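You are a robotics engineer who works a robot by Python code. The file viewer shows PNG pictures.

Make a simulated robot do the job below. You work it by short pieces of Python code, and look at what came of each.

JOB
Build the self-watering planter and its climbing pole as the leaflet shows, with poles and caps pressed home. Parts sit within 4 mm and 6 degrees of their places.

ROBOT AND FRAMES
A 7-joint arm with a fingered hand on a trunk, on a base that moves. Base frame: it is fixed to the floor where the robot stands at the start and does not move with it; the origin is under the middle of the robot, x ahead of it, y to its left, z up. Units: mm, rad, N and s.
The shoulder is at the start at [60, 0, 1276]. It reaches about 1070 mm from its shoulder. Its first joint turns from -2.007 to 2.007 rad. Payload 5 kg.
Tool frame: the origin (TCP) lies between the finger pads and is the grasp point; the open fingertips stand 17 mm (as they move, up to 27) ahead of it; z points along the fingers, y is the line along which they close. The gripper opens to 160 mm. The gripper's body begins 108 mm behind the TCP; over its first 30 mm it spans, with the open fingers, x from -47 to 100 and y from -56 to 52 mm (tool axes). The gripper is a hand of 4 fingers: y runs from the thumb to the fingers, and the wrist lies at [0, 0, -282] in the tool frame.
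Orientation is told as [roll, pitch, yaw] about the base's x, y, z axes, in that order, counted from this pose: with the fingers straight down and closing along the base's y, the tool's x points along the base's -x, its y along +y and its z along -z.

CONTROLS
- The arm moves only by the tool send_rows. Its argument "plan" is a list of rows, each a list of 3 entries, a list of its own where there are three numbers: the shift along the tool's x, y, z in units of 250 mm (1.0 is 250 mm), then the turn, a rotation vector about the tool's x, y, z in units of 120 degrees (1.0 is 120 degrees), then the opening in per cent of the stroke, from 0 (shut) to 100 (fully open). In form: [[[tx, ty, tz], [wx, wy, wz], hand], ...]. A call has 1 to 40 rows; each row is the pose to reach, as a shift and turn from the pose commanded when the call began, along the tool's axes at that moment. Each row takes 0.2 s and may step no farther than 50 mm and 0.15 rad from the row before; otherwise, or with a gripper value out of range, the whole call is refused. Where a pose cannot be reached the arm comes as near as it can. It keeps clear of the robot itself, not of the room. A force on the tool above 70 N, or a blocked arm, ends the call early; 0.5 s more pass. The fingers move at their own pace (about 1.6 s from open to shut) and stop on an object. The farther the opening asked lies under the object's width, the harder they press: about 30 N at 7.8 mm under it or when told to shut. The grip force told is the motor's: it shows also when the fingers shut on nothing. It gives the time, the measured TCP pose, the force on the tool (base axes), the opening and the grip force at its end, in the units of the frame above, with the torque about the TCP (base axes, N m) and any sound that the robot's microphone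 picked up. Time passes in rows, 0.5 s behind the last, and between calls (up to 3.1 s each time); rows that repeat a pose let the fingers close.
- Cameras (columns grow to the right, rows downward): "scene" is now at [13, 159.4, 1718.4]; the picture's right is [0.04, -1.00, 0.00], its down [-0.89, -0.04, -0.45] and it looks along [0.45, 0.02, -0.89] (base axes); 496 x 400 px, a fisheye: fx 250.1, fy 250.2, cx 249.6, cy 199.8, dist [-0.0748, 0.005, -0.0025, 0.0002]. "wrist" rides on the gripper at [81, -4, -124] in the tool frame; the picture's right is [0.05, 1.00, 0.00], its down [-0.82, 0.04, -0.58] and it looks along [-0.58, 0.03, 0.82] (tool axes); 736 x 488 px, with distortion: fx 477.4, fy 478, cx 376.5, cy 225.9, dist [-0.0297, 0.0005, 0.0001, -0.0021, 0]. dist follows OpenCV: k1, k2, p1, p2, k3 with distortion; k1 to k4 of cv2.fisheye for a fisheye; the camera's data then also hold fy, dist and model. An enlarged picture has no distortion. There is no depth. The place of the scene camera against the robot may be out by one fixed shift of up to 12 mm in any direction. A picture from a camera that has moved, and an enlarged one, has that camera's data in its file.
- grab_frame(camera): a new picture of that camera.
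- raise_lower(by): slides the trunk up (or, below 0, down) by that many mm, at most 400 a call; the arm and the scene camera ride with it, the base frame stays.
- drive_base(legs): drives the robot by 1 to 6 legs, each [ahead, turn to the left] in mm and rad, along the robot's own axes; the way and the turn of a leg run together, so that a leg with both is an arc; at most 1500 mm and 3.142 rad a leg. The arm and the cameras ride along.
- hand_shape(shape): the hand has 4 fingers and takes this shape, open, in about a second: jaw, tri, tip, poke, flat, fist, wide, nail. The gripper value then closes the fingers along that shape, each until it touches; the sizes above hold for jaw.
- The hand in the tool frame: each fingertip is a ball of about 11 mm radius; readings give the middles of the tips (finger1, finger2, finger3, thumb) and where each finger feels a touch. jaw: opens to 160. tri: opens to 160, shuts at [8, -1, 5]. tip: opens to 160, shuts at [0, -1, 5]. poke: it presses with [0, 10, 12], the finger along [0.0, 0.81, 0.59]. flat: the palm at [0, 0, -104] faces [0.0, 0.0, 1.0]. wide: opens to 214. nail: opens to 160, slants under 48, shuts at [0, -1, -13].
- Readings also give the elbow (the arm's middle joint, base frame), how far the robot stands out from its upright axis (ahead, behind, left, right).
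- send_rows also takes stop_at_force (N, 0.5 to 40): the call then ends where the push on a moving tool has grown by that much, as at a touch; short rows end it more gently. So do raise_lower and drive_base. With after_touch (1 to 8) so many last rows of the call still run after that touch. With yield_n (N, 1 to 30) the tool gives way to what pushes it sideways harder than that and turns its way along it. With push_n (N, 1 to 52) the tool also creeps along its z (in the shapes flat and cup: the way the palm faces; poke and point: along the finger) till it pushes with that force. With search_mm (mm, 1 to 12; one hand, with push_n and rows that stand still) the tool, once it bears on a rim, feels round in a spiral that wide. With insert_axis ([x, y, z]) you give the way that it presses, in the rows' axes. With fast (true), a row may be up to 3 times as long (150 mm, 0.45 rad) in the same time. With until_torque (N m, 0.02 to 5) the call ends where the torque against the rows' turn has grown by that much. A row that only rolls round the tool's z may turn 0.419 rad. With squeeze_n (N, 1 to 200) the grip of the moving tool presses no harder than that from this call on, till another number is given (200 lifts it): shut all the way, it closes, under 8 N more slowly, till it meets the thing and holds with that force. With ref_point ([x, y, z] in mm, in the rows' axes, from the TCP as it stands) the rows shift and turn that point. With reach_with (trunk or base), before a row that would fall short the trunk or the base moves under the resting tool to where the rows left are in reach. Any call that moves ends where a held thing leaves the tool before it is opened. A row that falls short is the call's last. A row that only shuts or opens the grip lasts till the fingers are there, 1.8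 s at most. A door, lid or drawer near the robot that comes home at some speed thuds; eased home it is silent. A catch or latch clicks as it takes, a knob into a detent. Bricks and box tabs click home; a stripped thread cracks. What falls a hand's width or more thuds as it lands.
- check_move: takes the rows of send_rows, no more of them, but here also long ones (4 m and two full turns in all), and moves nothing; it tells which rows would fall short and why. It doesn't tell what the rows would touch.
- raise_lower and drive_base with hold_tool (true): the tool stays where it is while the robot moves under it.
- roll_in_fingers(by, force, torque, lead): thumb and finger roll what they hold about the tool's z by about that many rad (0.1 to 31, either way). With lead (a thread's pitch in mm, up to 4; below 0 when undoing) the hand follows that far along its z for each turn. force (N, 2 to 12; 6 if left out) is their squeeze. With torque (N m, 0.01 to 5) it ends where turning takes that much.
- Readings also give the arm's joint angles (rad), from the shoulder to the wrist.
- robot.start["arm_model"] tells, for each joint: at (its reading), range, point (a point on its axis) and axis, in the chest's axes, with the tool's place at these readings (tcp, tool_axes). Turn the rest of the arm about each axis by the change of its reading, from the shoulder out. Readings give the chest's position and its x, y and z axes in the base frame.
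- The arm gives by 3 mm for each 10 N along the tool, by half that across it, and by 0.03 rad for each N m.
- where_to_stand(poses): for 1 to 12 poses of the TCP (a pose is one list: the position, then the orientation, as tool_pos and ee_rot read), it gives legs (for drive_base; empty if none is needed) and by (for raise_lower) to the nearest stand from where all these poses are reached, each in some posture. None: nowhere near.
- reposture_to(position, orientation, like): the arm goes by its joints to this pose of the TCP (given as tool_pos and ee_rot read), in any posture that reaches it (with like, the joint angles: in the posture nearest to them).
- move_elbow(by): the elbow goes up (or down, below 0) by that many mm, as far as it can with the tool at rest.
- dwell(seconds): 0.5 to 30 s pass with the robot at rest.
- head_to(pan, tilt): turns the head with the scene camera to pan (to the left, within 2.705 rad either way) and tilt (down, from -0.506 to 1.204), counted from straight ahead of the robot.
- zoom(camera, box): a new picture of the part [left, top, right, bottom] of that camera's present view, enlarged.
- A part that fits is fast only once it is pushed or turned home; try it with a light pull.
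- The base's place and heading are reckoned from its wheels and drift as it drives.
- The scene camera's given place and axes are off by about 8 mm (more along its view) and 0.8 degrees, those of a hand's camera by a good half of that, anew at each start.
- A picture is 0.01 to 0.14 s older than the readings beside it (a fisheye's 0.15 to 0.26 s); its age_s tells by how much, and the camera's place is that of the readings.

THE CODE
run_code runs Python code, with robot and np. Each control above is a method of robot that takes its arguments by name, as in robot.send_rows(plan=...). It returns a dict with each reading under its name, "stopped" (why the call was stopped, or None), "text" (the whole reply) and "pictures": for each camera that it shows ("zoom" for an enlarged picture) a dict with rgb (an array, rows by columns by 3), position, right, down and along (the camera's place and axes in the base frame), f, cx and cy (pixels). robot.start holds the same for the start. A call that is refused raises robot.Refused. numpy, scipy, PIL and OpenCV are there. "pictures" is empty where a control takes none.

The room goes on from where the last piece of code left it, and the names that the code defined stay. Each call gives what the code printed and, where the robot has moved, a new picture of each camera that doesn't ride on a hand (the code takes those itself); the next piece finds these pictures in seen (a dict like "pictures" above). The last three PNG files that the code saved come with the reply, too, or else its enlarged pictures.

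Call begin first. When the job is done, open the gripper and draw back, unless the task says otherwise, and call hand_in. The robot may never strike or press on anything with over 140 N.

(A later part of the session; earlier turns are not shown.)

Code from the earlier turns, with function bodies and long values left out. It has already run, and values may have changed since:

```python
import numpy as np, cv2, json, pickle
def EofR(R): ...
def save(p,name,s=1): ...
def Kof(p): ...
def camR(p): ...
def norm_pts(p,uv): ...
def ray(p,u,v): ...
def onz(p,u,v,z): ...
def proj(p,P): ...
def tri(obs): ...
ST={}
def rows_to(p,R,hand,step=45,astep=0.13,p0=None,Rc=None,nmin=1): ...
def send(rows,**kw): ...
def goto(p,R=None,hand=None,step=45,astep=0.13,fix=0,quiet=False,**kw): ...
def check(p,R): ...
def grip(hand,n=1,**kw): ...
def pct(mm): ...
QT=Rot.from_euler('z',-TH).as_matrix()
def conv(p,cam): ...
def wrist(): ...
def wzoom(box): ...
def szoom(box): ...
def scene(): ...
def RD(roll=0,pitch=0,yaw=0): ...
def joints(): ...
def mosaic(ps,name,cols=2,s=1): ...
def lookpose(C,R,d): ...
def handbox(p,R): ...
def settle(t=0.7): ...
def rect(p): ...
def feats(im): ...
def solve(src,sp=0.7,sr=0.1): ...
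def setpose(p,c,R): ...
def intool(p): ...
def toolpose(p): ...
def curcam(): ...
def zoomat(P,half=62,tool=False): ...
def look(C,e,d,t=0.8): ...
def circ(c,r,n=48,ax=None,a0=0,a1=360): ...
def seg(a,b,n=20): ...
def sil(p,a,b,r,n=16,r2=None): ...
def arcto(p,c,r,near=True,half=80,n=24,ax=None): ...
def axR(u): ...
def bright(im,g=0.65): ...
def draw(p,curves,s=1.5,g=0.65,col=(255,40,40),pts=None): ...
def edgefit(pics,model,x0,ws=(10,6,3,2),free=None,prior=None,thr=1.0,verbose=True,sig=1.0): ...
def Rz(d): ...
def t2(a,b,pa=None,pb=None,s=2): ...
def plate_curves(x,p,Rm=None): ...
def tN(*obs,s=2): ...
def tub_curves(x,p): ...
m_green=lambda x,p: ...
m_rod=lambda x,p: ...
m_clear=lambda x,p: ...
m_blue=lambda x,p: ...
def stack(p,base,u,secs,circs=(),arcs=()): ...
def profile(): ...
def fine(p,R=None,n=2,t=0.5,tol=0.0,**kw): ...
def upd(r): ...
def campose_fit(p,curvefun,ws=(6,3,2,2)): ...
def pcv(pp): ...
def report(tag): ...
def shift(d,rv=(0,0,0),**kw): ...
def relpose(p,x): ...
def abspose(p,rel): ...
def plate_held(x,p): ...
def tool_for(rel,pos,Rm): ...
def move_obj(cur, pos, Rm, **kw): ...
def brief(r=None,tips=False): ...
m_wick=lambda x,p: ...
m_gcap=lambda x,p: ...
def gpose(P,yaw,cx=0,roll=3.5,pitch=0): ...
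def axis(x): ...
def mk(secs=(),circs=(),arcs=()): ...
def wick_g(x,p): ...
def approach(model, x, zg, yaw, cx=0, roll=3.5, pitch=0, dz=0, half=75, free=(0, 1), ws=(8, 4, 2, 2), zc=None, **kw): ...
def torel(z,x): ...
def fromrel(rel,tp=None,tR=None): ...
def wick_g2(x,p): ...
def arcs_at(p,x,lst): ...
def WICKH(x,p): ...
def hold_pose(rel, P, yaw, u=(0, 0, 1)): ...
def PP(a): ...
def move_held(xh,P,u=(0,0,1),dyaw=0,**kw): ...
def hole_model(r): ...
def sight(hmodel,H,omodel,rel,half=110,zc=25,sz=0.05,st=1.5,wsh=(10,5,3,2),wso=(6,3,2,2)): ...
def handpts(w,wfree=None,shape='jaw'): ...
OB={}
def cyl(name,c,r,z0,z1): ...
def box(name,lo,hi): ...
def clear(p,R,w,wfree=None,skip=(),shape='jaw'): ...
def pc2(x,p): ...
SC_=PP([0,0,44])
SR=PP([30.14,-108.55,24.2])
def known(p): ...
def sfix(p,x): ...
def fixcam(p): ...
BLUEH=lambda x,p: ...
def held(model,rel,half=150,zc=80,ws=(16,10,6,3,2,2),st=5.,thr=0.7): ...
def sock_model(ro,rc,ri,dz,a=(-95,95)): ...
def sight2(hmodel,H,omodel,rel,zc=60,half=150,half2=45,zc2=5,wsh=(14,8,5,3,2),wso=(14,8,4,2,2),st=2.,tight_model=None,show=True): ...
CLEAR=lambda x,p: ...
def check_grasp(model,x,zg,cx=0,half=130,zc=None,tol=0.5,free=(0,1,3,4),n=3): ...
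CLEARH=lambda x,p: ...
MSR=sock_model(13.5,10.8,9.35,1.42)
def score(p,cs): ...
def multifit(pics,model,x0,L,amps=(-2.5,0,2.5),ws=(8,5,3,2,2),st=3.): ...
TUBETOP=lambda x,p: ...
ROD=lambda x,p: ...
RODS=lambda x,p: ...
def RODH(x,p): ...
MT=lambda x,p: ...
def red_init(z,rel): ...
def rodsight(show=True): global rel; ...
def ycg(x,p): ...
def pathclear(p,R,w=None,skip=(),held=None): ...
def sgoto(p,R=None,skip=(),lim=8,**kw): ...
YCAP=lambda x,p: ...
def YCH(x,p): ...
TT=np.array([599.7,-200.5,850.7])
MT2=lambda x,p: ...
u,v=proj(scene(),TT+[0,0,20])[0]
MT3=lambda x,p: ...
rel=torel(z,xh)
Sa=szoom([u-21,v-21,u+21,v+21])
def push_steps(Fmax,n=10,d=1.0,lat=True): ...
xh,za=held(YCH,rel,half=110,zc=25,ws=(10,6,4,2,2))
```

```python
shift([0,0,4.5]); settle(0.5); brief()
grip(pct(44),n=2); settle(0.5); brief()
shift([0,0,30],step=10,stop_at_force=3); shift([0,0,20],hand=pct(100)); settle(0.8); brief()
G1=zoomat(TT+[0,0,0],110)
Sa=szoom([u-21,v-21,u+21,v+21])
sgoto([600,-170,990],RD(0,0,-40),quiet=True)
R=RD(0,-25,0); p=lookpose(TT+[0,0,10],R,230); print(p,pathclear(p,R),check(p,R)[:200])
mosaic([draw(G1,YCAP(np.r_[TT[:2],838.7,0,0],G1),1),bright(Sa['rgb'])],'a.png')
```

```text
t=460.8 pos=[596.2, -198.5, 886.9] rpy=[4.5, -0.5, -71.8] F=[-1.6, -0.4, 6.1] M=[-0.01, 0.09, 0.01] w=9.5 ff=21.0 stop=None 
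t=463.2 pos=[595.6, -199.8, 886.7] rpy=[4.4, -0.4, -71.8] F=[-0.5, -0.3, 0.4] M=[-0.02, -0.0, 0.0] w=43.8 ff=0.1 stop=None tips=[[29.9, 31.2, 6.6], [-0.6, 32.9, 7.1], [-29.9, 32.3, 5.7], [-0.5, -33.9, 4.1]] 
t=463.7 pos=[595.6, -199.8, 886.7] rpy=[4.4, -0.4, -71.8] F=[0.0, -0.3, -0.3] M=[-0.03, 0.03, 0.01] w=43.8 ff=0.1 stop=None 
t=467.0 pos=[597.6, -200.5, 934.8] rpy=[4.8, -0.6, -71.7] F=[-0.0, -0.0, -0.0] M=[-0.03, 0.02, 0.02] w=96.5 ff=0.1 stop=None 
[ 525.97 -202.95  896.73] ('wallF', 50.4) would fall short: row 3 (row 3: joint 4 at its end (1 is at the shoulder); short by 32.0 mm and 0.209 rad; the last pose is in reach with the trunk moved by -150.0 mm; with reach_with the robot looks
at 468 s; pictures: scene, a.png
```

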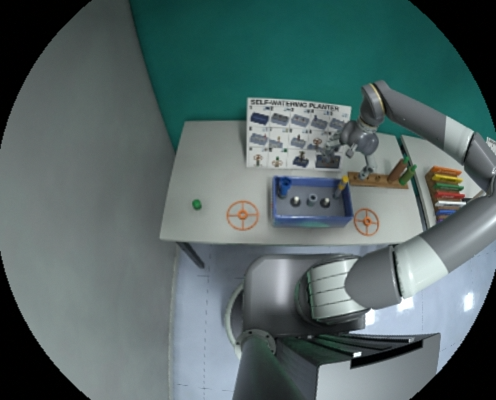

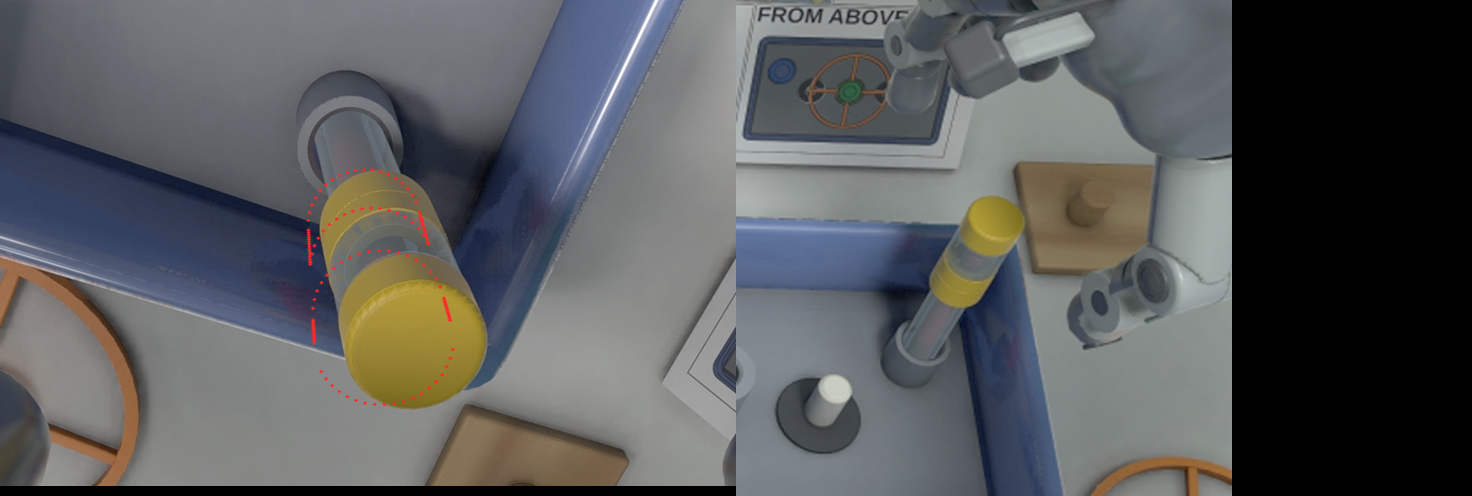

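```python
R=RD(0,-8,0); p=lookpose(TT+[0,0,-10],R,300); print(p,pathclear(p,R),check(p,R)[:100]); sgoto(p,R); settle()
G2=zoomat(TT+[0,0,-5],100)
R=RD(0,-25,-90); p=lookpose(TT+[0,0,0],R,290); print(p,pathclear(p,R),check(p,R)[:100])
sgoto(ST['p']+[20,0,40],RD(0,-10,-45),quiet=True); sgoto(p,R); settle(); joints()
G3=zoomat(TT+[0,0,-10],100)
x0=np.r_[TT[:2]+[2.5,0.5],838.7,3,0.5]
xyc=edgefit([G1,G2,G3],YCAP,x0,ws=(14,8,4,2,2))
TUBEV=lambda x,p: stack(p,x[:3],axis(x),[(62,104,8.97)])
xtb=edgefit([G2,G3],TUBEV,np.r_[SR[:2]-[1.5,0],730.3,2,0.3],ws=(8,4,2,2),free=[0,1,3,4])
hs=edgefit([G1,G2,G3],MSR,SR,ws=(8,4,2),free=[0,1,2])
print('tube at socket top',xtb[:3]+axis(xtb)*59.3,'tube at cap base',xtb[:3]+axis(xtb)*108.4)
mosaic([draw(g,YCAP(xyc,g)+TUBEV(xtb,g)+MSR(hs,g),1) for g in (G1,G2,G3)],'a.png')
```

```text
[ 491.81 -205.04  947.71] ('clear', 97.1) every row is in reach
fingertips at the last pose, as now bent (base frame): [[484.0, 7.0, 938.0], [
t=470.1 pos=[490.7, -201.5, 949.6] rpy=[-0.4, -7.8, -0.1] F=[-0.2, -0.5, 0.1] M=[-0.02, -0.02, 0.02] w=96.6 ff=0.1 stop=None 
[595.46 -74.71 916.52] ('blue', 59.3) every row is in reach
fingertips at the last pose, as now bent (base frame): [[638.0, 156.0, 897.0],
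t=474.7 pos=[594.1, -72.7, 917.5] rpy=[-0.3, -25.2, -90.0] F=[0.6, -0.2, 0.4] M=[0.03, 0.0, -0.02] w=96.6 ff=0.1 stop=None 
q [0.763, 0.766, 1.164, 2.234, -1.651, 1.485, 0.754] elbow [ 420. -209. 1417.] chest [ 135.2  -43.4 1147.4]
fit [601.67, -198.11, 842.97, 2.54, 0.97] med 0.62 n ['134/136', '129/136', '94/136']
fit [596.49, -202.39, 730.3, 2.68, 0.88] med 0.22 n ['16/30', '30/30']
fit [598.86, -200.04, 790.62] med 0.53 n ['94/96', '52/96', '94/96']
tube at socket top [ 599.26 -201.48  789.53] tube at cap base [ 601.55 -200.73  838.57]
at 475 s; pictures: scene, a.png
```

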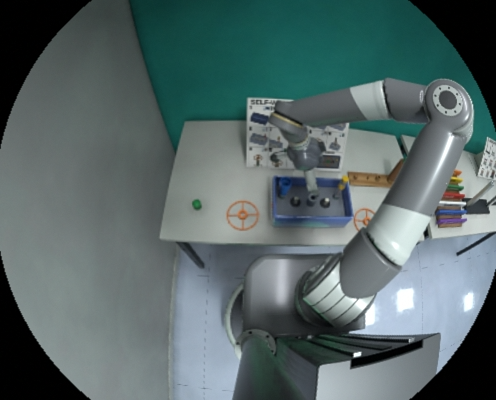

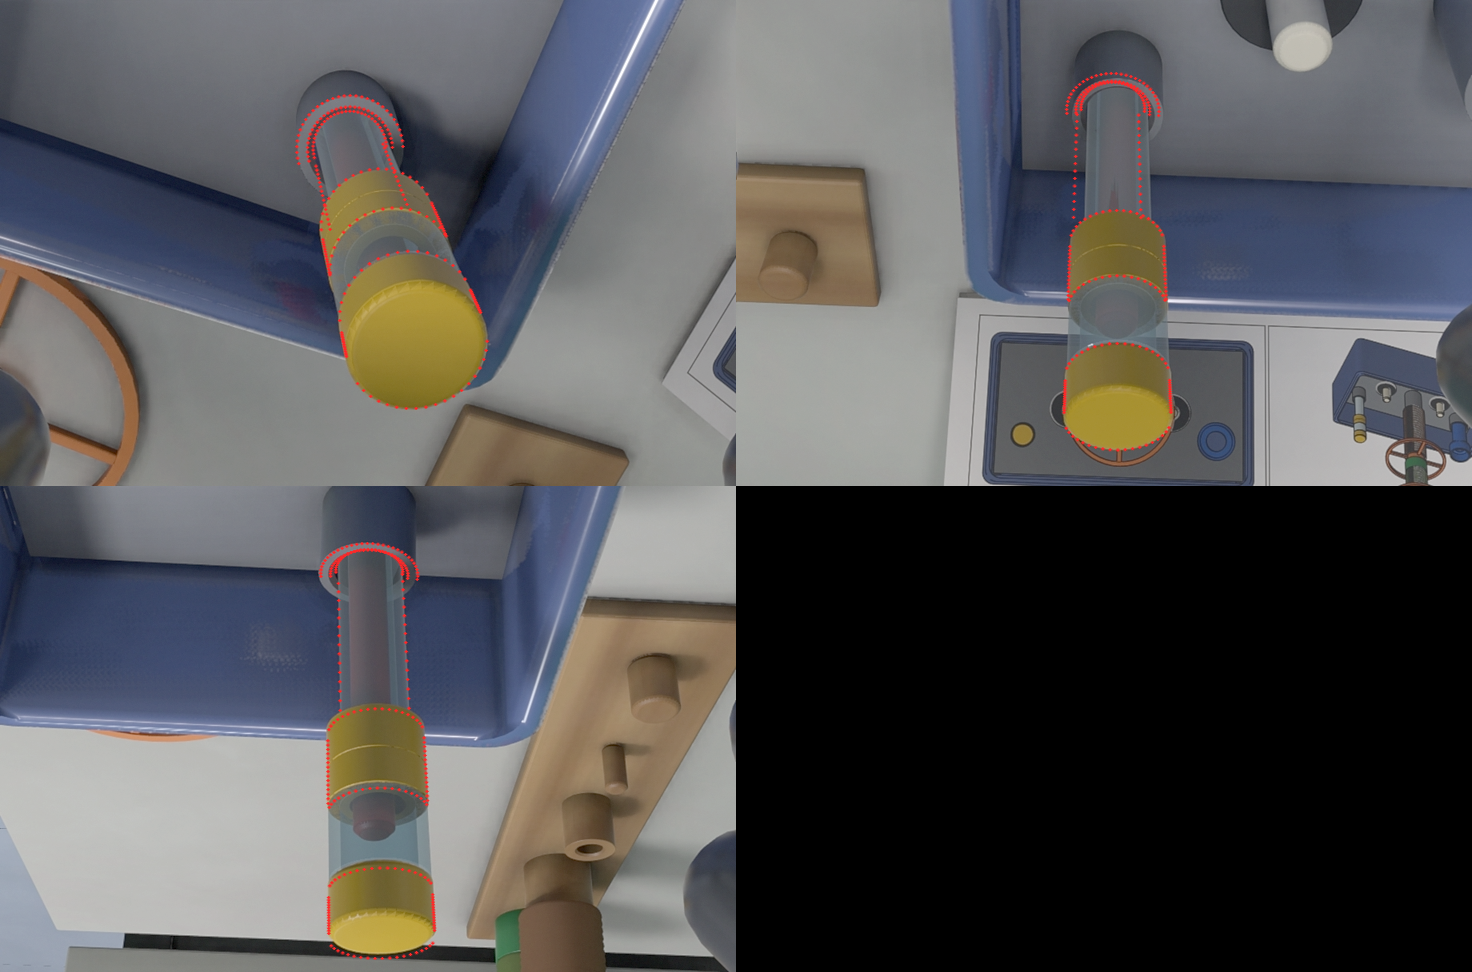

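```python
G4=zoomat(TT+[2,0,12],75)
xy4=edgefit([G4],YCAP,np.r_[xyc[:2]-[0,2],840,2.5,0.9],ws=(14,8,4,2,2),free=[0,1,3,4])
rt=edgefit([G4],lambda x,p:[arcto(p,xy4[:3]+axis(xy4)*x[0]+[x[1],0,0],5.03,False,80)],[29,0],ws=(14,8,4,2),thr=0.4)
save(draw(G4,YCAP(xy4,G4)+[arcto(G4,xy4[:3]+axis(xy4)*rt[0]+[rt[1],0,0],5.03,False,80)],1.8),'a.png')
```

```text
fit [601.38, -200.45, 840.0, 2.78, 0.6] med 0.33 n ['95/136']
fit [29.75, -0.62] med 0.68 n ['21/25']
at 475 s; pictures: a.png
```

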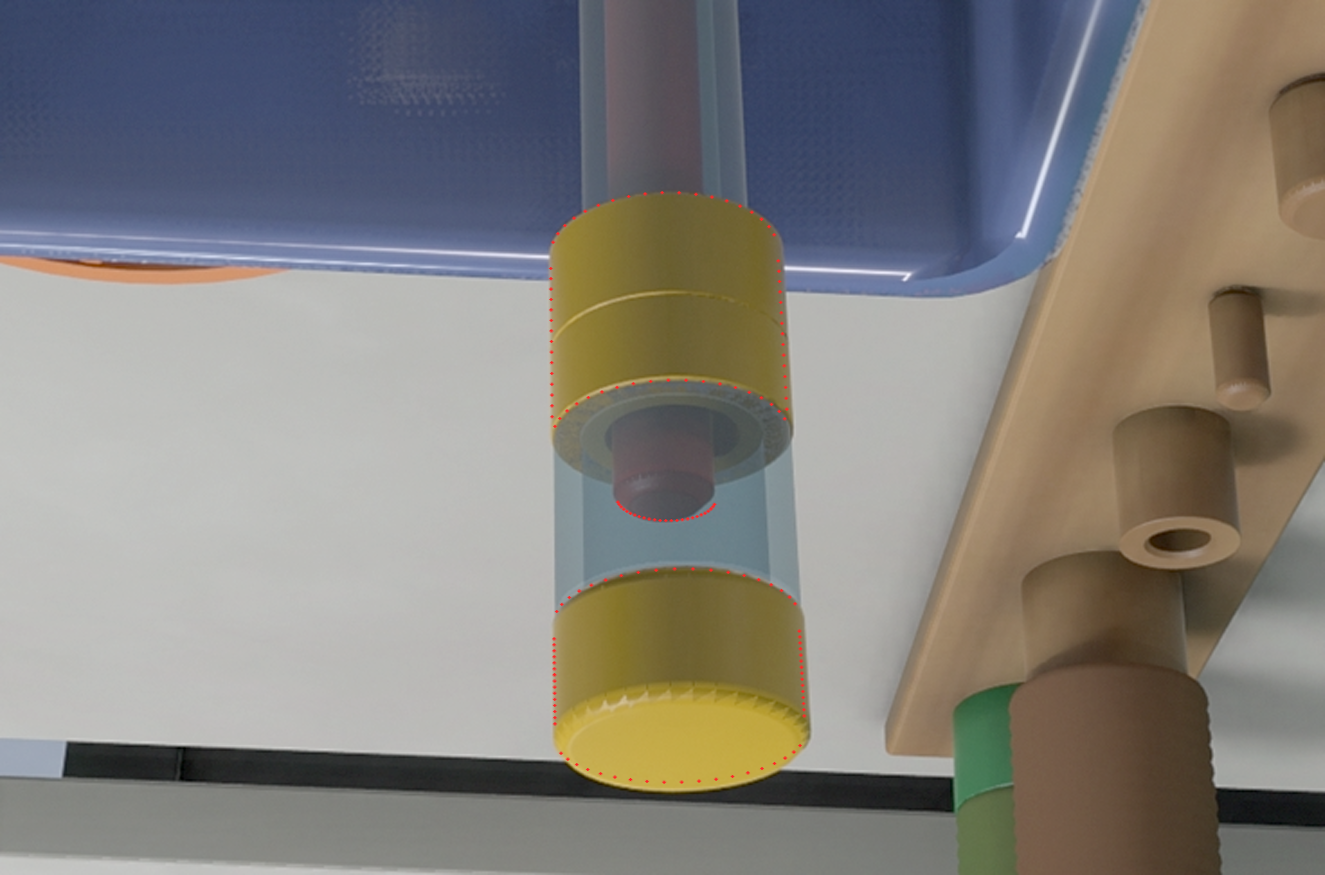

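```python
KNOWN={'mean force','stopped','text','time_s','tool_pos','ee_rot','force','moment','width','finger_force','shape','fingertips','joint angles','elbow','trunk travel left (down, up)','robot x, y, heading','stands out','chest position','chest axes','head pan, tilt','pictures',"joints allow a turn about the tool's z of",'touch'}
_upd1=upd
def upd(r):
    _upd1(r)
    ex={k:v for k,v in r.items() if k not in KNOWN and not k.startswith('stopped')}
    if ex: print('   >> t',r.get('time_s'),ex)
    return r
cyl('clear',[602,-200.5],14,790,897)
xk=np.r_[601.4,-200.5,840,2.7,0.7]
p,R=gpose(xk[:3]+axis(xk)*46,-90,roll=5)
sgoto(ST['p']+[0,0,60],quiet=True); sgoto(p+[0,0,70],R,hand=pct(46),quiet=True); goto(p+[0,0,20],R,step=15,stop_at_force=3); settle()
xk,z1=approach(YCAP,xk,886,-90,roll=5,half=100,zc=870,ws=(10,6,3,2),free=(0,1,3,4),stop_at_force=3,step=5)
xk,z3,rel0=check_grasp(YCAP,xk,886,half=110,zc=872,n=2,tol=0.7); print(xk,rel0)
grip(pct(31)); grip(pct(14),n=3,squeeze_n=9); settle(0.7); brief(tips=True)
z,h,xh,tp=sight2(MSR,SR,YCH,rel0,half=120,zc=75,half2=50,zc2=5,wso=(14,8,4,2,2),tight_model=lambda x,p:[]+YCH(x,p)[:1]); rel=torel(z,xh)
```

```text
t=480.0 pos=[601.3, -199.3, 910.7] rpy=[4.7, -0.1, -90.0] F=[0.3, -0.2, 0.1] M=[-0.0, -0.01, -0.01] w=46.1 ff=0.0 stop=None 
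fit [601.72, -198.58, 840.0, 3.32, 0.96] med 0.58 n ['116/136']
 tool err [  2.1   1.6 -20.1] part in tool [ 0.7  0.8 25. ]
t=482.6 pos=[604.0, -198.0, 889.3] rpy=[5.0, -0.1, -90.1] F=[0.2, 0.3, 0.2] M=[0.01, 0.01, 0.02] w=46.1 ff=0.1 stop=None 
  grasp point in tool [-0.21  0.27  3.7 ]
  grasp point in tool [-2.05  0.56  5.03]
[ 602.51 -198.99  840.      3.8     0.27] (array([-2.28, -6.49, 50.48]), array([ 0.  ,  0.15, -0.99]))
t=484.8 pos=[603.7, -197.3, 891.3] rpy=[5.0, -0.1, -90.1] F=[-0.1, -0.1, -0.1] M=[-0.01, -0.01, 0.05] w=29.8 ff=0.0 stop=None tips=[[30.4, 24.2, 6.1], [-0.3, 25.4, 5.9], [-30.3, 24.7, 5.0], [-0.9, -27.1, 4.0]] 
t=486.3 pos=[603.4, -197.4, 891.0] rpy=[5.0, 0.1, -90.1] F=[-0.6, -0.0, 0.0] M=[-0.02, -0.02, 0.04] w=18.9 ff=8.6 stop=None tips=[[29.7, 15.9, 4.7], [0.0, 21.4, 5.9], [-29.7, 15.5, 5.0], [-0.5, -21.4, 4.2]] {'touch': [None, [-0.3, 14.3, 4.5], None, [0.5, -10.2, 5.2]]}
t=487.0 pos=[603.6, -197.3, 891.1] rpy=[5.0, -0.1, -90.1] F=[-1.3, 0.3, -0.2] M=[-0.02, -0.03, 0.02] w=18.9 ff=9.0 stop=None tips=[[29.7, 15.9, 4.7], [-0.3, 21.7, 7.4], [-29.7, 15.5, 5.0], [-0.5, -21.4, 4.2]] {'touch': [None, [0.1, 13.8, 5.5], None, [0.3, -10.6, 5.1]]}
fit [599.54, -200.29, 789.6] med 0.66 n ['42/96']
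fit [603.25, -199.19, 839.75, 4.51, 0.12] med 0.5 n ['93/98', '1/11']
  part - target [ 3.71  1.1  50.15] tilt [4.5 0.1]
at 487 s; pictures: scene, a.png
```

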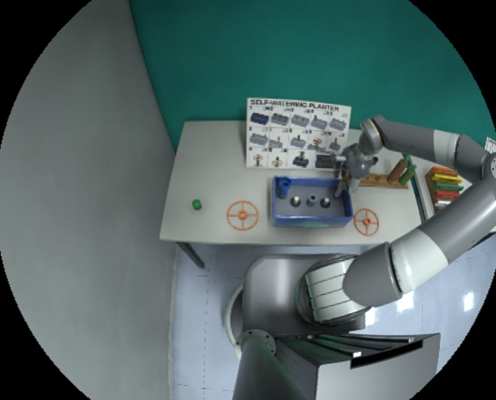

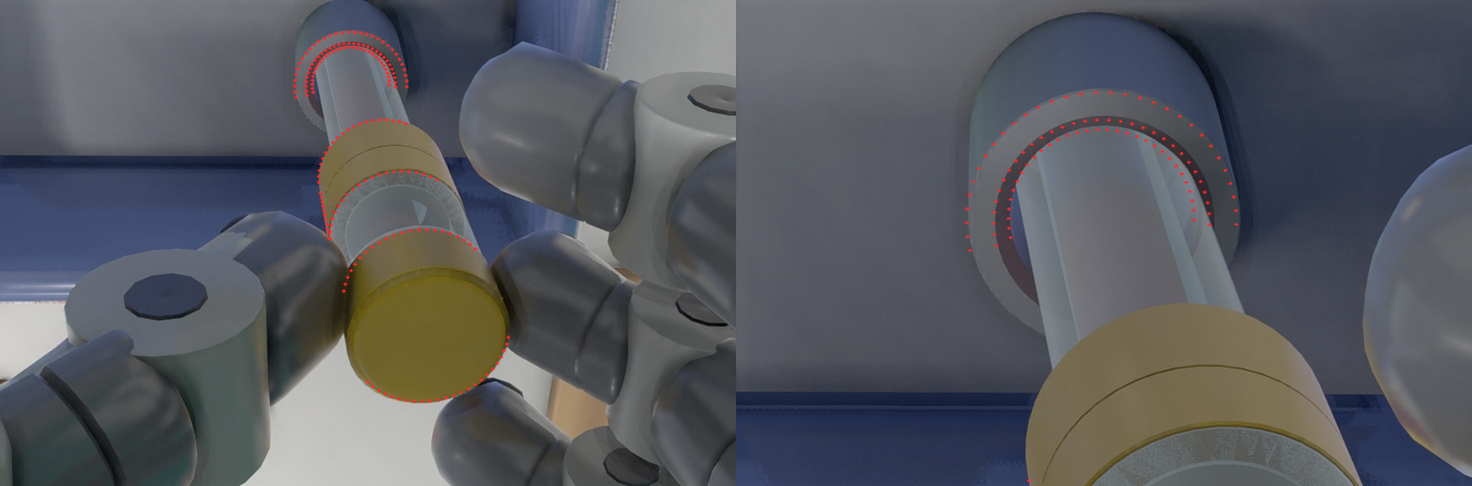

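```python
shift([-7.0,-1.0,0],rv=(0,-3,0),step=2); settle(0.7); brief()
z,h,xh,tp=sight2(MSR,h[:3],YCH,rel,half=120,zc=75,half2=50,zc2=5,wso=(14,8,4,2,2),tight_model=lambda x,p:[]+YCH(x,p)[:1],show=False); rel=torel(z,xh)
S1=szoom([u-21,v-21,u+21,v+21])
ims=[bright(z['rgb'])]
for k in range(2):
    r=shift([0,0,8],step=2,stop_at_force=4); settle(0.7); brief()
    ims.append(bright(zoomat(SR+[0,0,60],110)['rgb']))
S2=szoom([u-21,v-21,u+21,v+21])
mosaic(ims,'a.png'); mosaic([bright(S1['rgb']),bright(S2['rgb'])],'b.png',2,1.5)
```

```text
t=488.9 pos=[596.7, -198.6, 890.0] rpy=[8.3, -0.2, -90.0] F=[0.4, -0.0, -0.0] M=[0.03, 0.04, -0.01] w=18.7 ff=9.1 stop=None 
fit [599.7, -199.22, 789.6] med 0.33 n ['93/96']
fit [599.43, -200.22, 838.98, 1.42, -0.36] med 0.45 n ['91/98', '0/11']
  part - target [-0.27 -1.   49.38] tilt [ 1.4 -0.4]
t=490.9 pos=[596.5, -197.7, 898.8] rpy=[8.3, -0.1, -90.0] F=[-0.0, 0.1, -0.3] M=[0.0, 0.01, 0.0] w=19.0 ff=9.5 stop=None 
t=492.7 pos=[595.8, -197.8, 906.5] rpy=[8.3, -0.2, -90.0] F=[0.2, 0.1, -0.2] M=[0.04, -0.0, 0.0] w=19.0 ff=8.4 stop=None
at 493 s; pictures: scene, a.png, b.png
```

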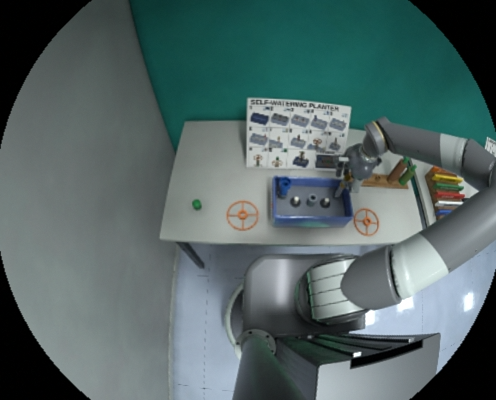

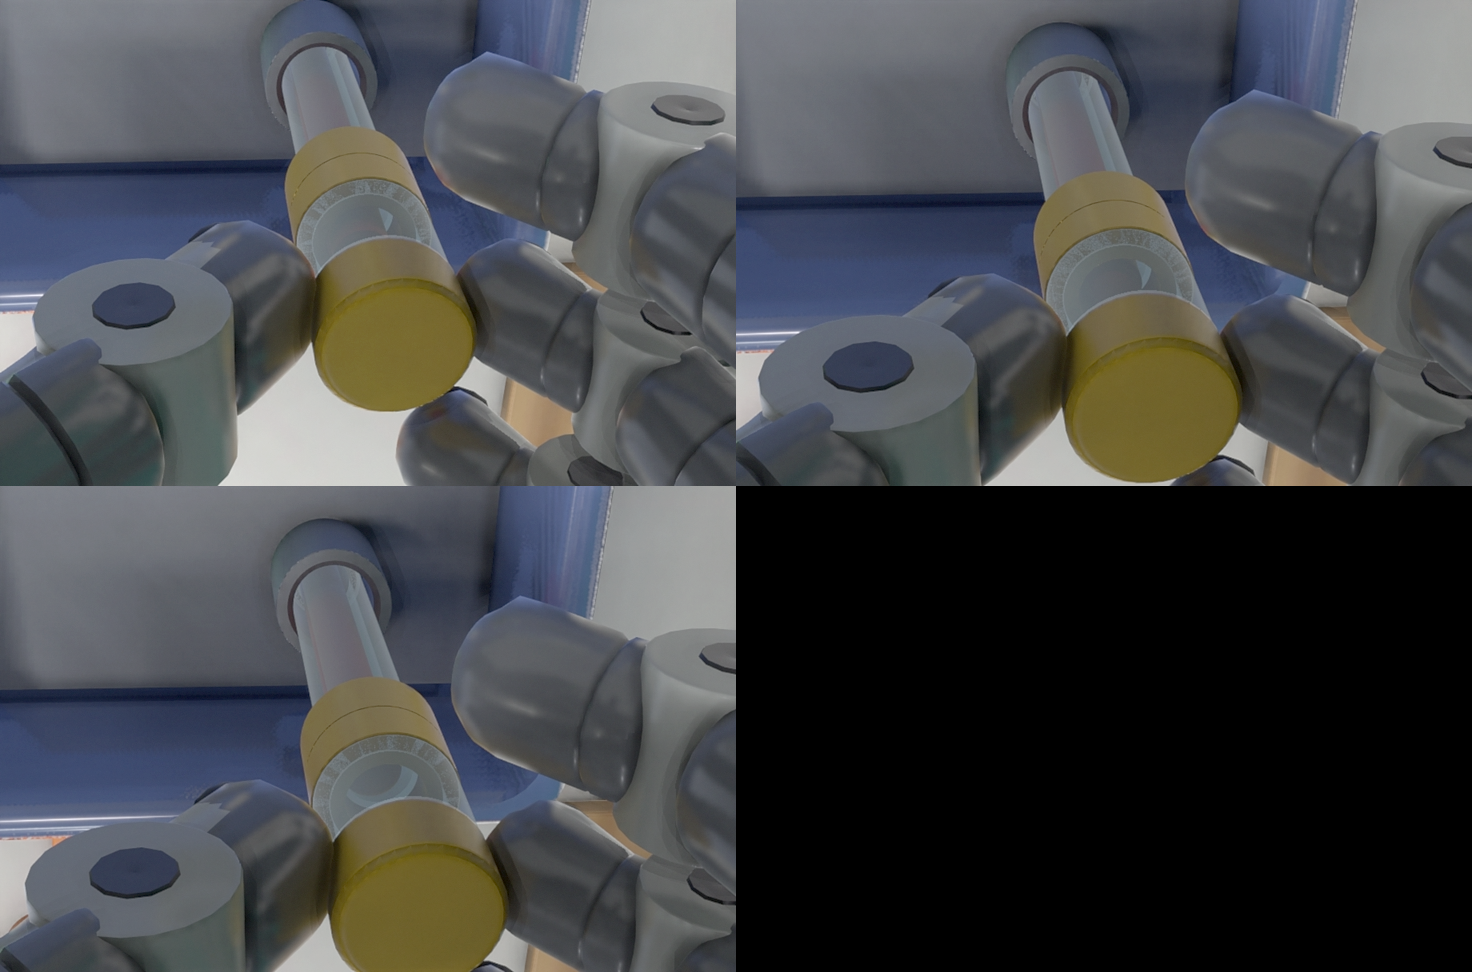

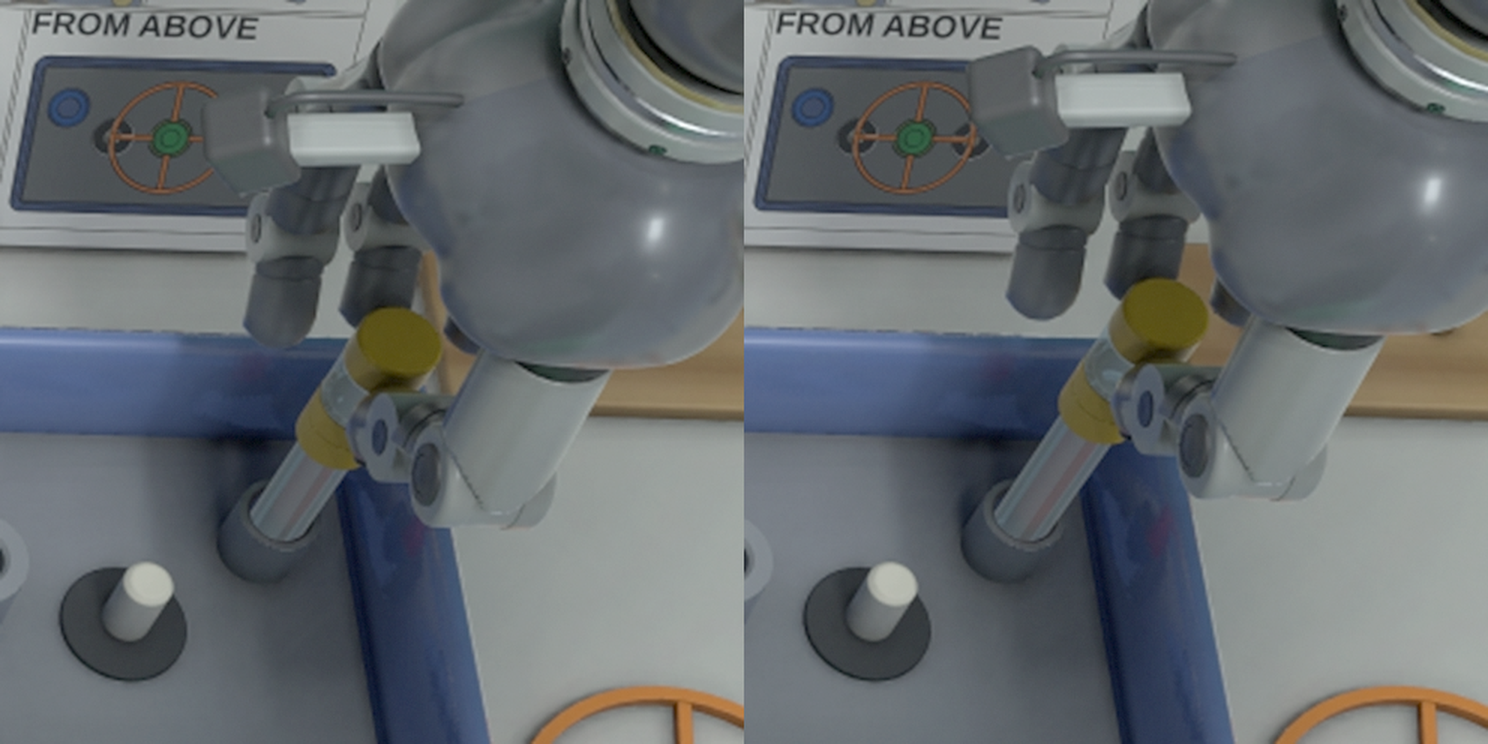

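```python
settle(0.5); brief(tips=True)
TM=lambda x,p: sil(p,np.array(x[:3])-axis(x)*58,np.array(x[:3])-axis(x)*35,8.97,10)
YCT=lambda x,p: YCH(x,p)+TM(x,p)
z,h,xh,tp=sight2(MSR,h[:3],YCT,rel,half=125,zc=85,half2=50,zc2=8,wso=(10,6,4,2,2),tight_model=TM,show=False); rel=torel(z,xh)
move_held(xh,np.r_[h[:2],xh[2]-8],tp=tp,step=2,stop_at_force=3); settle(0.6); brief()
TM=lambda x,p: sil(p,np.array(x[:3])-axis(x)*50,np.array(x[:3])-axis(x)*30,8.97,10)
z,h,xh,tp=sight2(MSR,h[:3],YCT,rel,half=125,zc=80,half2=50,zc2=8,wso=(10,6,4,2,2),tight_model=TM,show=False); rel=torel(z,xh)
top=xh[:3]+axis(xh)*46
r=shift(np.r_[(h[:3]-top)[:2],-13],step=2,stop_at_force=3); settle(0.6); brief()
TM=lambda x,p: sil(p,np.array(x[:3])-axis(x)*44,np.array(x[:3])-axis(x)*28,8.97,10)
z,h,xh,tp=sight2(MSR,h[:3],YCT,rel,half=125,zc=75,half2=50,zc2=8,wso=(10,6,4,2,2),tight_model=TM); rel=torel(z,xh)
```

```text
t=493.2 pos=[595.8, -197.8, 906.4] rpy=[8.3, -0.1, -90.0] F=[-0.1, 0.0, -0.2] M=[-0.01, -0.02, -0.02] w=19.0 ff=8.2 stop=None tips=[[29.7, 15.9, 4.7], [-0.3, 21.7, 7.4], [-29.7, 15.5, 5.0], [-0.5, -21.4, 4.2]] {'touch': [None, [0.0, 14.6, 4.9], None, [-0.6, -10.9, 4.4]]}
fit [599.06, -199.34, 789.6] med 0.31 n ['93/96']
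fit [598.97, -200.54, 855.36, 0.32, -0.46] med 0.3 n ['104/120', '22/22']
  part - target [-0.09 -1.19 65.76] tilt [ 0.3 -0.5]
t=495.3 pos=[597.4, -197.7, 899.4] rpy=[8.3, -0.6, -90.1] F=[-0.2, 0.0, -0.5] M=[-0.03, 0.02, 0.0] w=18.9 ff=9.1 stop=None 
fit [598.94, -199.25, 789.6] med 0.38 n ['95/96']
fit [599.13, -199.23, 847.58, 0.57, 0.2] med 0.28 n ['104/120', '22/22']
  part - target [ 0.19  0.02 57.98] tilt [0.6 0.2]
t=497.4 pos=[595.5, -197.2, 890.0] rpy=[8.3, -0.6, -90.1] F=[-0.3, -1.0, 1.1] M=[-0.04, 0.03, 0.0] w=17.5 ff=9.0 stop=stopped in row 7: the force on the tool changed by as much as was asked; the commanded pose now lies on the row's line, as far along as the tool got 
t=498.0 pos=[595.4, -197.1, 890.0] rpy=[8.3, -0.6, -90.1] F=[0.1, -0.1, 1.2] M=[-0.01, -0.01, 0.04] w=17.5 ff=9.5 stop=None 
fit [598.95, -200.66, 789.6] med 0.37 n ['94/96']
fit [598.71, -199.87, 838.68, -0.57, 0.45] med 0.36 n ['111/120', '22/22']
  part - target [-0.24  0.79 49.08] tilt [-0.6  0.4]
at 498 s; pictures: scene, a.png
```

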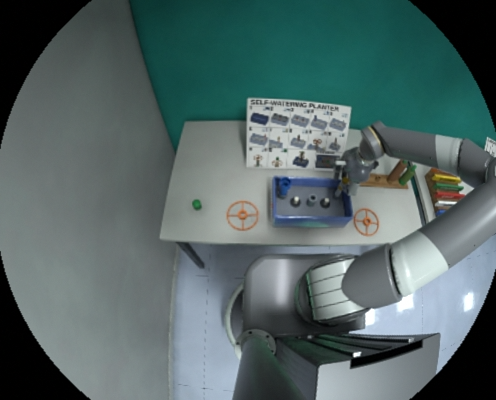

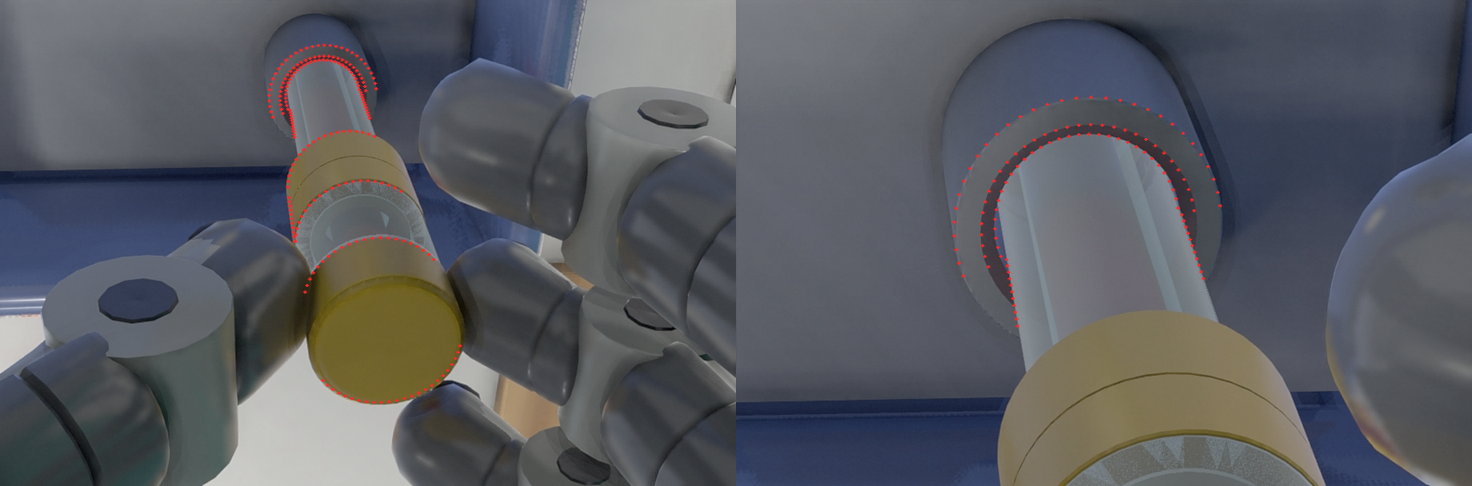

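```python
shift([0,0,0.6]); grip(pct(46),n=2); shift([0,0,35],step=10,stop_at_force=3); shift([0,0,15],hand=pct(64)); settle(0.6); brief()
TM=lambda x,p: sil(p,np.array(x[:3])-axis(x)*44,np.array(x[:3])-axis(x)*32,8.97,10)
z,h,xh,tp=sight2(MSR,h[:3],lambda x,p:YCAP(x,p)+TM(x,p),torel(wrist(),np.r_[h[:2],839.3,0,0]),half=110,zc=65,half2=50,zc2=8,wso=(10,6,4,2,2),tight_model=TM,show=False)
im0=draw(z,YCAP(xh,z),1)
cyl('clear',SR,13,790,896)
BROWN=lambda x,p: stack(p,x[:3],axis(x),[(3,100,22.15),(127,155,8.75)],arcs=[(0,22.15,True),(123.5,22.15,True),(123.5,8.75,True),(158,8.72,False)])
xp=np.array([718.3,-518.3,759.5,0,0])
for yw in (-60,-75,-90):
    p,R=gpose([xp[0],xp[1],866],yw,cx=9,roll=3.5); print(yw,clear(p,R,64,skip=('brown','brownS')),check(p,R)[:60])
p,R=gpose([xp[0],xp[1],866],-80,cx=9,roll=3.5)
sgoto(np.r_[ST['p'][:2],1010],quiet=True); sgoto(p+[0,0,140],R,quiet=True); sgoto(p+[0,0,70],R,step=25); settle(); joints()
z1=zoomat([xp[0],xp[1],850],150); xp1=edgefit([z1],BROWN,xp,ws=(10,6,3,2),free=[0,1,3,4]); mosaic([im0,draw(z1,BROWN(xp1,z1),1)],'a.png')
```

```text
t=500.1 pos=[595.2, -197.0, 888.9] rpy=[8.3, -0.6, -90.1] F=[0.2, -0.0, -0.0] M=[-0.0, -0.01, 0.01] w=44.5 ff=0.0 stop=None tips=[[29.7, 33.1, 5.9], [-0.3, 33.7, 7.2], [-30.5, 33.5, 6.0], [-0.3, -34.6, 4.1]] 
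t=503.2 pos=[595.8, -196.7, 939.1] rpy=[8.3, -0.6, -90.1] F=[0.1, 0.2, 0.0] M=[0.01, -0.03, 0.01] w=63.6 ff=0.1 stop=None 
fit [598.9, -200.17, 789.6] med 0.39 n ['96/96']
fit [598.59, -200.4, 839.3, -0.53, -0.21] med 0.42 n ['146/158', '22/22']
  part - target [-0.31 -0.23 49.7 ] tilt [-0.5 -0.2]
-60 [('green', 38.1), ('greenS', 41.0)] every row is in reach
fingertips at the last pose, as now be
-75 [('green', 47.9), ('greenS', 53.1)] every row is in reach
fingertips at the last pose, as now be
-90 [('green', 37.8), ('greenS', 38.5)] every row is in reach
fingertips at the last pose, as now be
t=507.1 pos=[718.4, -527.5, 942.2] rpy=[3.5, -0.5, -79.9] F=[-0.4, 0.8, -0.6] M=[-0.03, -0.01, -0.03] w=64.3 ff=0.0 stop=None 
q [1.223, 1.127, 0.997, 1.107, -1.314, 1.503, -0.956] elbow [ 346. -369. 1296.] chest [ 135.1  -43.4 1149.3]
fit [718.48, -518.12, 759.5, -0.1, -0.23] med 0.41 n ['122/136']
at 508 s; pictures: scene, a.png
```

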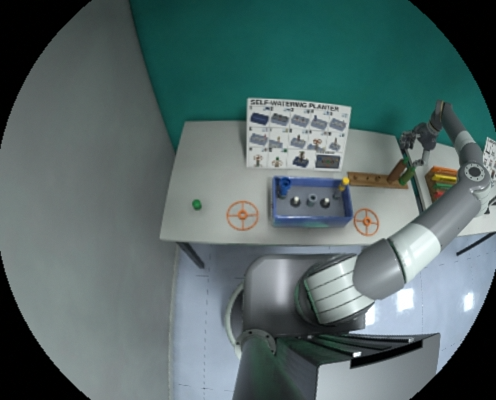

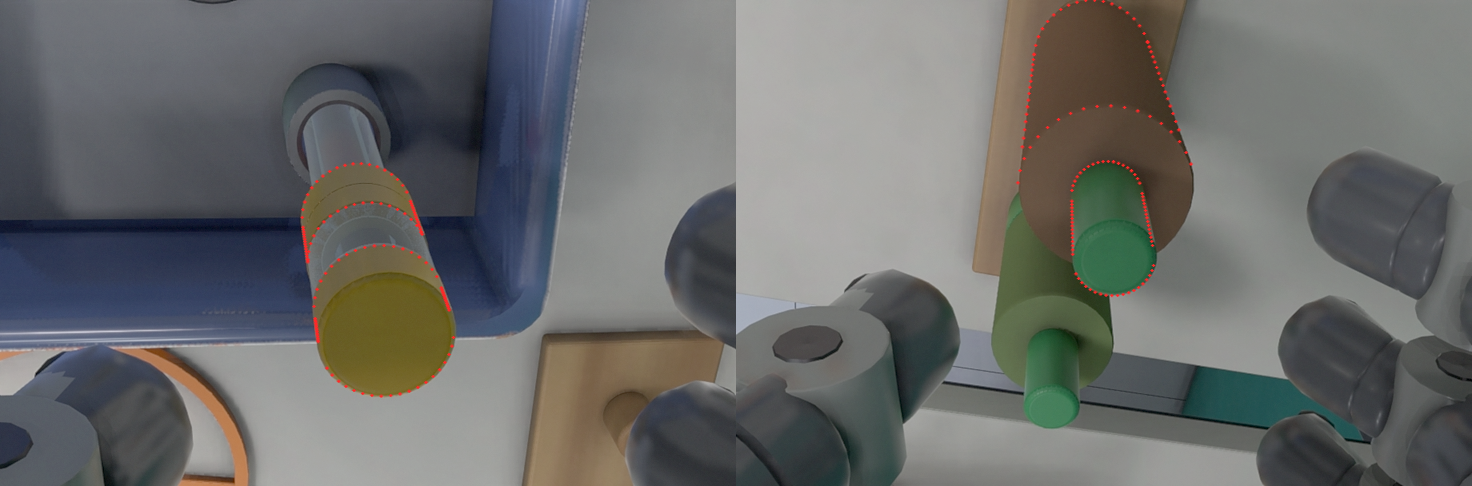

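```python
xp1,z1=approach(BROWN,xp1,866,-80,cx=9,roll=3.5,half=160,zc=850,ws=(10,6,3,2),free=(0,1),dz=22,stop_at_force=3,step=10)
xp1,z2=approach(BROWN,xp1,866,-80,cx=9,roll=3.5,half=190,zc=855,ws=(10,6,3,2),free=(0,1),stop_at_force=3,step=6)
xp1,z3,rel0=check_grasp(BROWN,xp1,866,cx=9,half=215,zc=865,free=(0,1),n=2,tol=1.0); print(xp1,rel0)
grip(pct(50)); grip(pct(10),n=4,squeeze_n=18); settle(0.7); brief(tips=True)
def BRH(x,p):
    b=np.array(x[:3]);u=axis(x)
    return sil(p,b+u*3,b+u*50,22.15,12)+sil(p,b+u*127,b+u*155,8.75,12)+arcs_at(p,x,[(0,22.15,-70,75),(123.5,22.15,-40,80),(123.5,8.75,-75,75),(158,8.72,105,255)])
xh,za=held(BRH,rel0,half=215,zc=105); rel=torel(za,xh)
r=shift([0,0,12],step=3,stop_at_force=5); settle(0.5); brief()
xh2,zb=held(BRH,rel,half=215,zc=105); rel=torel(zb,xh2)
mosaic([draw(za,BRH(xh,za),1),draw(zb,BRH(xh2,zb),1)],'a.png')
```

```text
fit [718.48, -518.11, 759.5, -0.1, -0.23] med 0.37 n ['124/136']
 tool err [ -1.1  -0.1 -48.6] part in tool [ 8.7 -5.1 75.1]
t=510.6 pos=[716.1, -526.0, 892.8] rpy=[3.4, -0.1, -79.9] F=[-0.3, -0.3, -0.3] M=[-0.0, -0.01, 0.01] w=64.3 ff=0.0 stop=None 
fit [716.9, -518.58, 759.5, -0.1, -0.23] med 0.57 n ['124/136']
 tool err [  0.5  -0.5 -22.3] part in tool [ 7.4 -0.6 27.1]
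t=512.6 pos=[717.8, -527.2, 871.4] rpy=[3.5, -0.1, -80.4] F=[0.1, -0.1, -0.1] M=[0.01, 0.04, -0.01] w=64.3 ff=0.1 stop=None 
  grasp point in tool [7.72 0.59 5.59]
[ 718.06 -518.81  759.5    -0.1    -0.23] (array([  8.14,  -5.59, 111.91]), array([-0.  ,  0.06, -1.  ]))
t=513.8 pos=[717.8, -527.2, 871.4] rpy=[3.5, -0.1, -80.4] F=[-0.1, 0.2, -0.2] M=[-0.0, -0.01, 0.02] w=50.1 ff=0.1 stop=None tips=[[30.5, 35.9, 6.7], [-0.2, 35.6, 5.9], [-29.5, 35.7, 6.0], [-0.3, -37.0, 4.0]] 
t=515.1 pos=[717.8, -527.1, 871.3] rpy=[3.5, -0.1, -80.4] F=[-0.1, 0.1, 0.3] M=[0.01, -0.04, 0.03] w=31.8 ff=12.2 stop=None tips=[[30.2, 25.0, 6.5], [-0.2, 31.2, 7.7], [-29.9, 18.7, 4.9], [-0.3, -28.2, 4.0]] {'touch': [[24.0, 19.1, 5.2], [2.9, 22.8, 6.1], None, [3.7, -19.1, 4.3]]}
t=515.8 pos=[717.8, -527.2, 871.3] rpy=[3.5, -0.1, -80.4] F=[0.1, -0.0, -0.1] M=[-0.01, -0.02, -0.01] w=31.7 ff=12.3 stop=None tips=[[30.2, 25.0, 6.5], [-0.2, 31.2, 7.7], [-29.9, 18.7, 4.9], [-0.3, -28.2, 4.0]] {'touch': [[24.1, 19.6, 4.7], [2.9, 23.3, 6.0], None, [3.8, -19.3, 4.0]]}
fit [717.45, -518.96, 759.4, 1.44, 0.13] med 0.2 n ['142/150']
t=517.6 pos=[718.0, -526.5, 883.2] rpy=[3.5, -0.1, -80.4] F=[0.2, 0.5, -0.8] M=[-0.02, 0.02, -0.02] w=30.9 ff=18.2 stop=None 
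fit [718.04, -518.31, 771.02, 1.57, 0.4] med 0.16 n ['144/150']
at 518 s; pictures: scene, a.png
```

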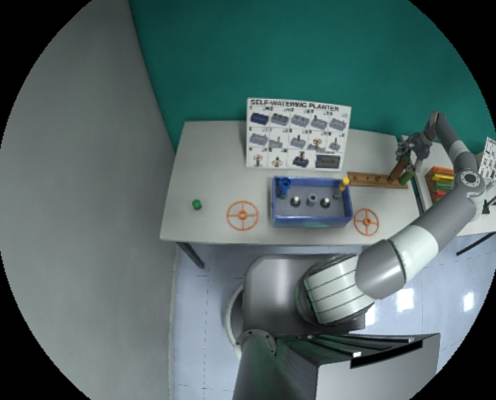

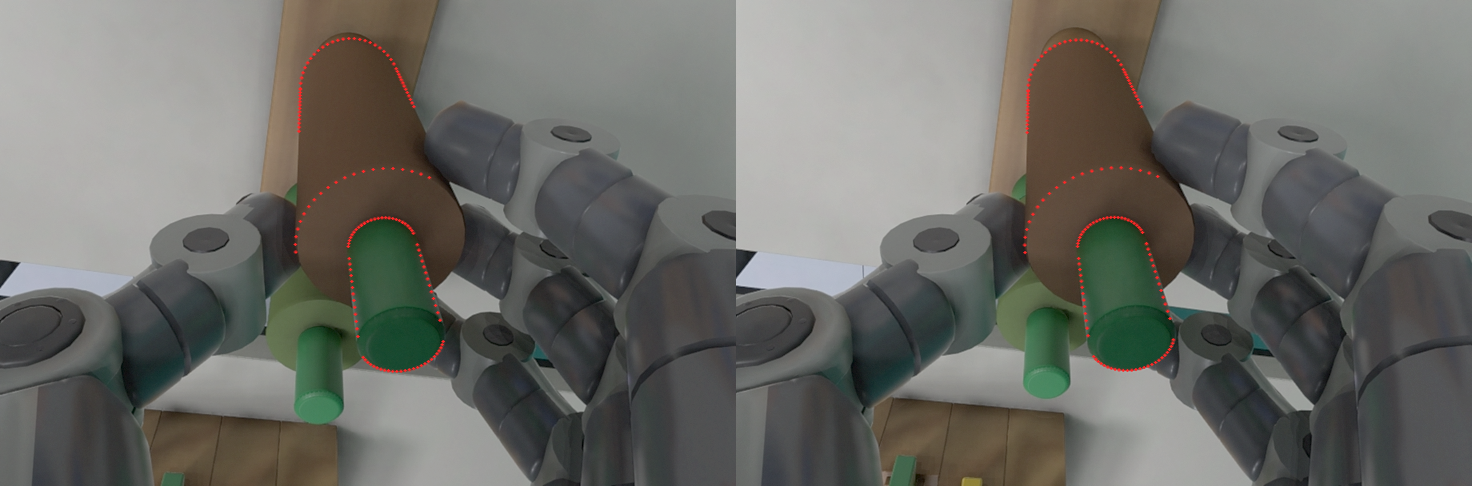

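```python
r=shift([0,0,35],step=5,stop_at_force=4); brief(); assert not r['stopped']
del OB['brown'],OB['brownS']
shift([0,0,145],step=25); settle(0.5); brief(tips=True)
xh,za=held(BRH,rel,half=215,zc=105); rel=torel(za,xh)
p,R=hold_pose(rel,np.r_[SC_[:2],952],-80); print(check(p,R)[:80]); sgoto(p,R,step=25,quiet=True)
p,R=hold_pose(rel,SC_+[0,0,55],-80); sgoto(p,R,step=15,stop_at_force=3); settle(1); joints()
MSC=lambda x,p: arcs_at(p,np.r_[x[:3],0,0],[(0,17,-70,70),(-44,17,-60,60)])+sil(p,np.array(x[:3])+[0,0,-40],np.array(x[:3])+[0,0,-3],17,10)
BRT=lambda x,p: BRH(x,p)[:2]+BRH(x,p)[4:5]
z,h,xh,tp=sight2(MSC,SC_,BRH,rel,half=230,zc=150,half2=50,zc2=15,wso=(10,6,4,2,2),tight_model=BRT); rel=torel(z,xh)
u2,v2=proj(scene(),SC_+[0,0,40])[0]; Sa=szoom([u2-25,v2-25,u2+25,v2+25]); save(draw(Sa,[circ(h[:3],17),circ(xh[:3],22.15),circ(xh[:3]-axis(xh)*30,8.75)],1.8),'b.png')
```

```text
t=519.4 pos=[719.1, -527.5, 919.1] rpy=[3.5, -0.1, -80.4] F=[-1.1, -0.3, -0.6] M=[-0.04, 0.0, -0.01] w=30.9 ff=18.1 stop=None 
t=521.6 pos=[717.4, -528.1, 1063.0] rpy=[3.5, 0.1, -80.3] F=[-0.2, -0.0, -0.7] M=[0.02, 0.0, -0.01] w=31.2 ff=17.7 stop=None tips=[[28.9, 23.6, 6.3], [-0.2, 31.2, 7.7], [-29.3, 16.5, 3.5], [-0.4, -27.2, 4.6]] {'touch': [[24.3, 18.7, 5.3], [3.9, 22.7, 6.2], None, [3.8, -18.4, 4.1]]}
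fit [716.85, -520.05, 951.66, 1.38, 0.2] med 0.33 n ['147/150']
every row is in reach
fingertips at the last pose, as now bent (base frame): [[5
t=529.5 pos=[567.2, -101.5, 977.5] rpy=[4.8, -0.1, -80.0] F=[-0.1, 1.1, 0.6] M=[-0.0, 0.03, -0.01] w=30.8 ff=18.3 stop=None 
q [1.508, 0.527, 1.524, 2.356, -0.991, 0.949, 0.094] elbow [ 246. -236. 1483.] chest [ 134.   -44.6 1148.9]
fit [570.19, -92.46, 809.4] med 0.75 n ['61/67']
fit [570.26, -92.47, 866.02, -0.6, -0.24] med 0.33 n ['141/150', '48/51']
  part - target [ 0.07 -0.01 56.62] tilt [-0.6 -0.2]
at 531 s; pictures: scene, a.png, b.png
```

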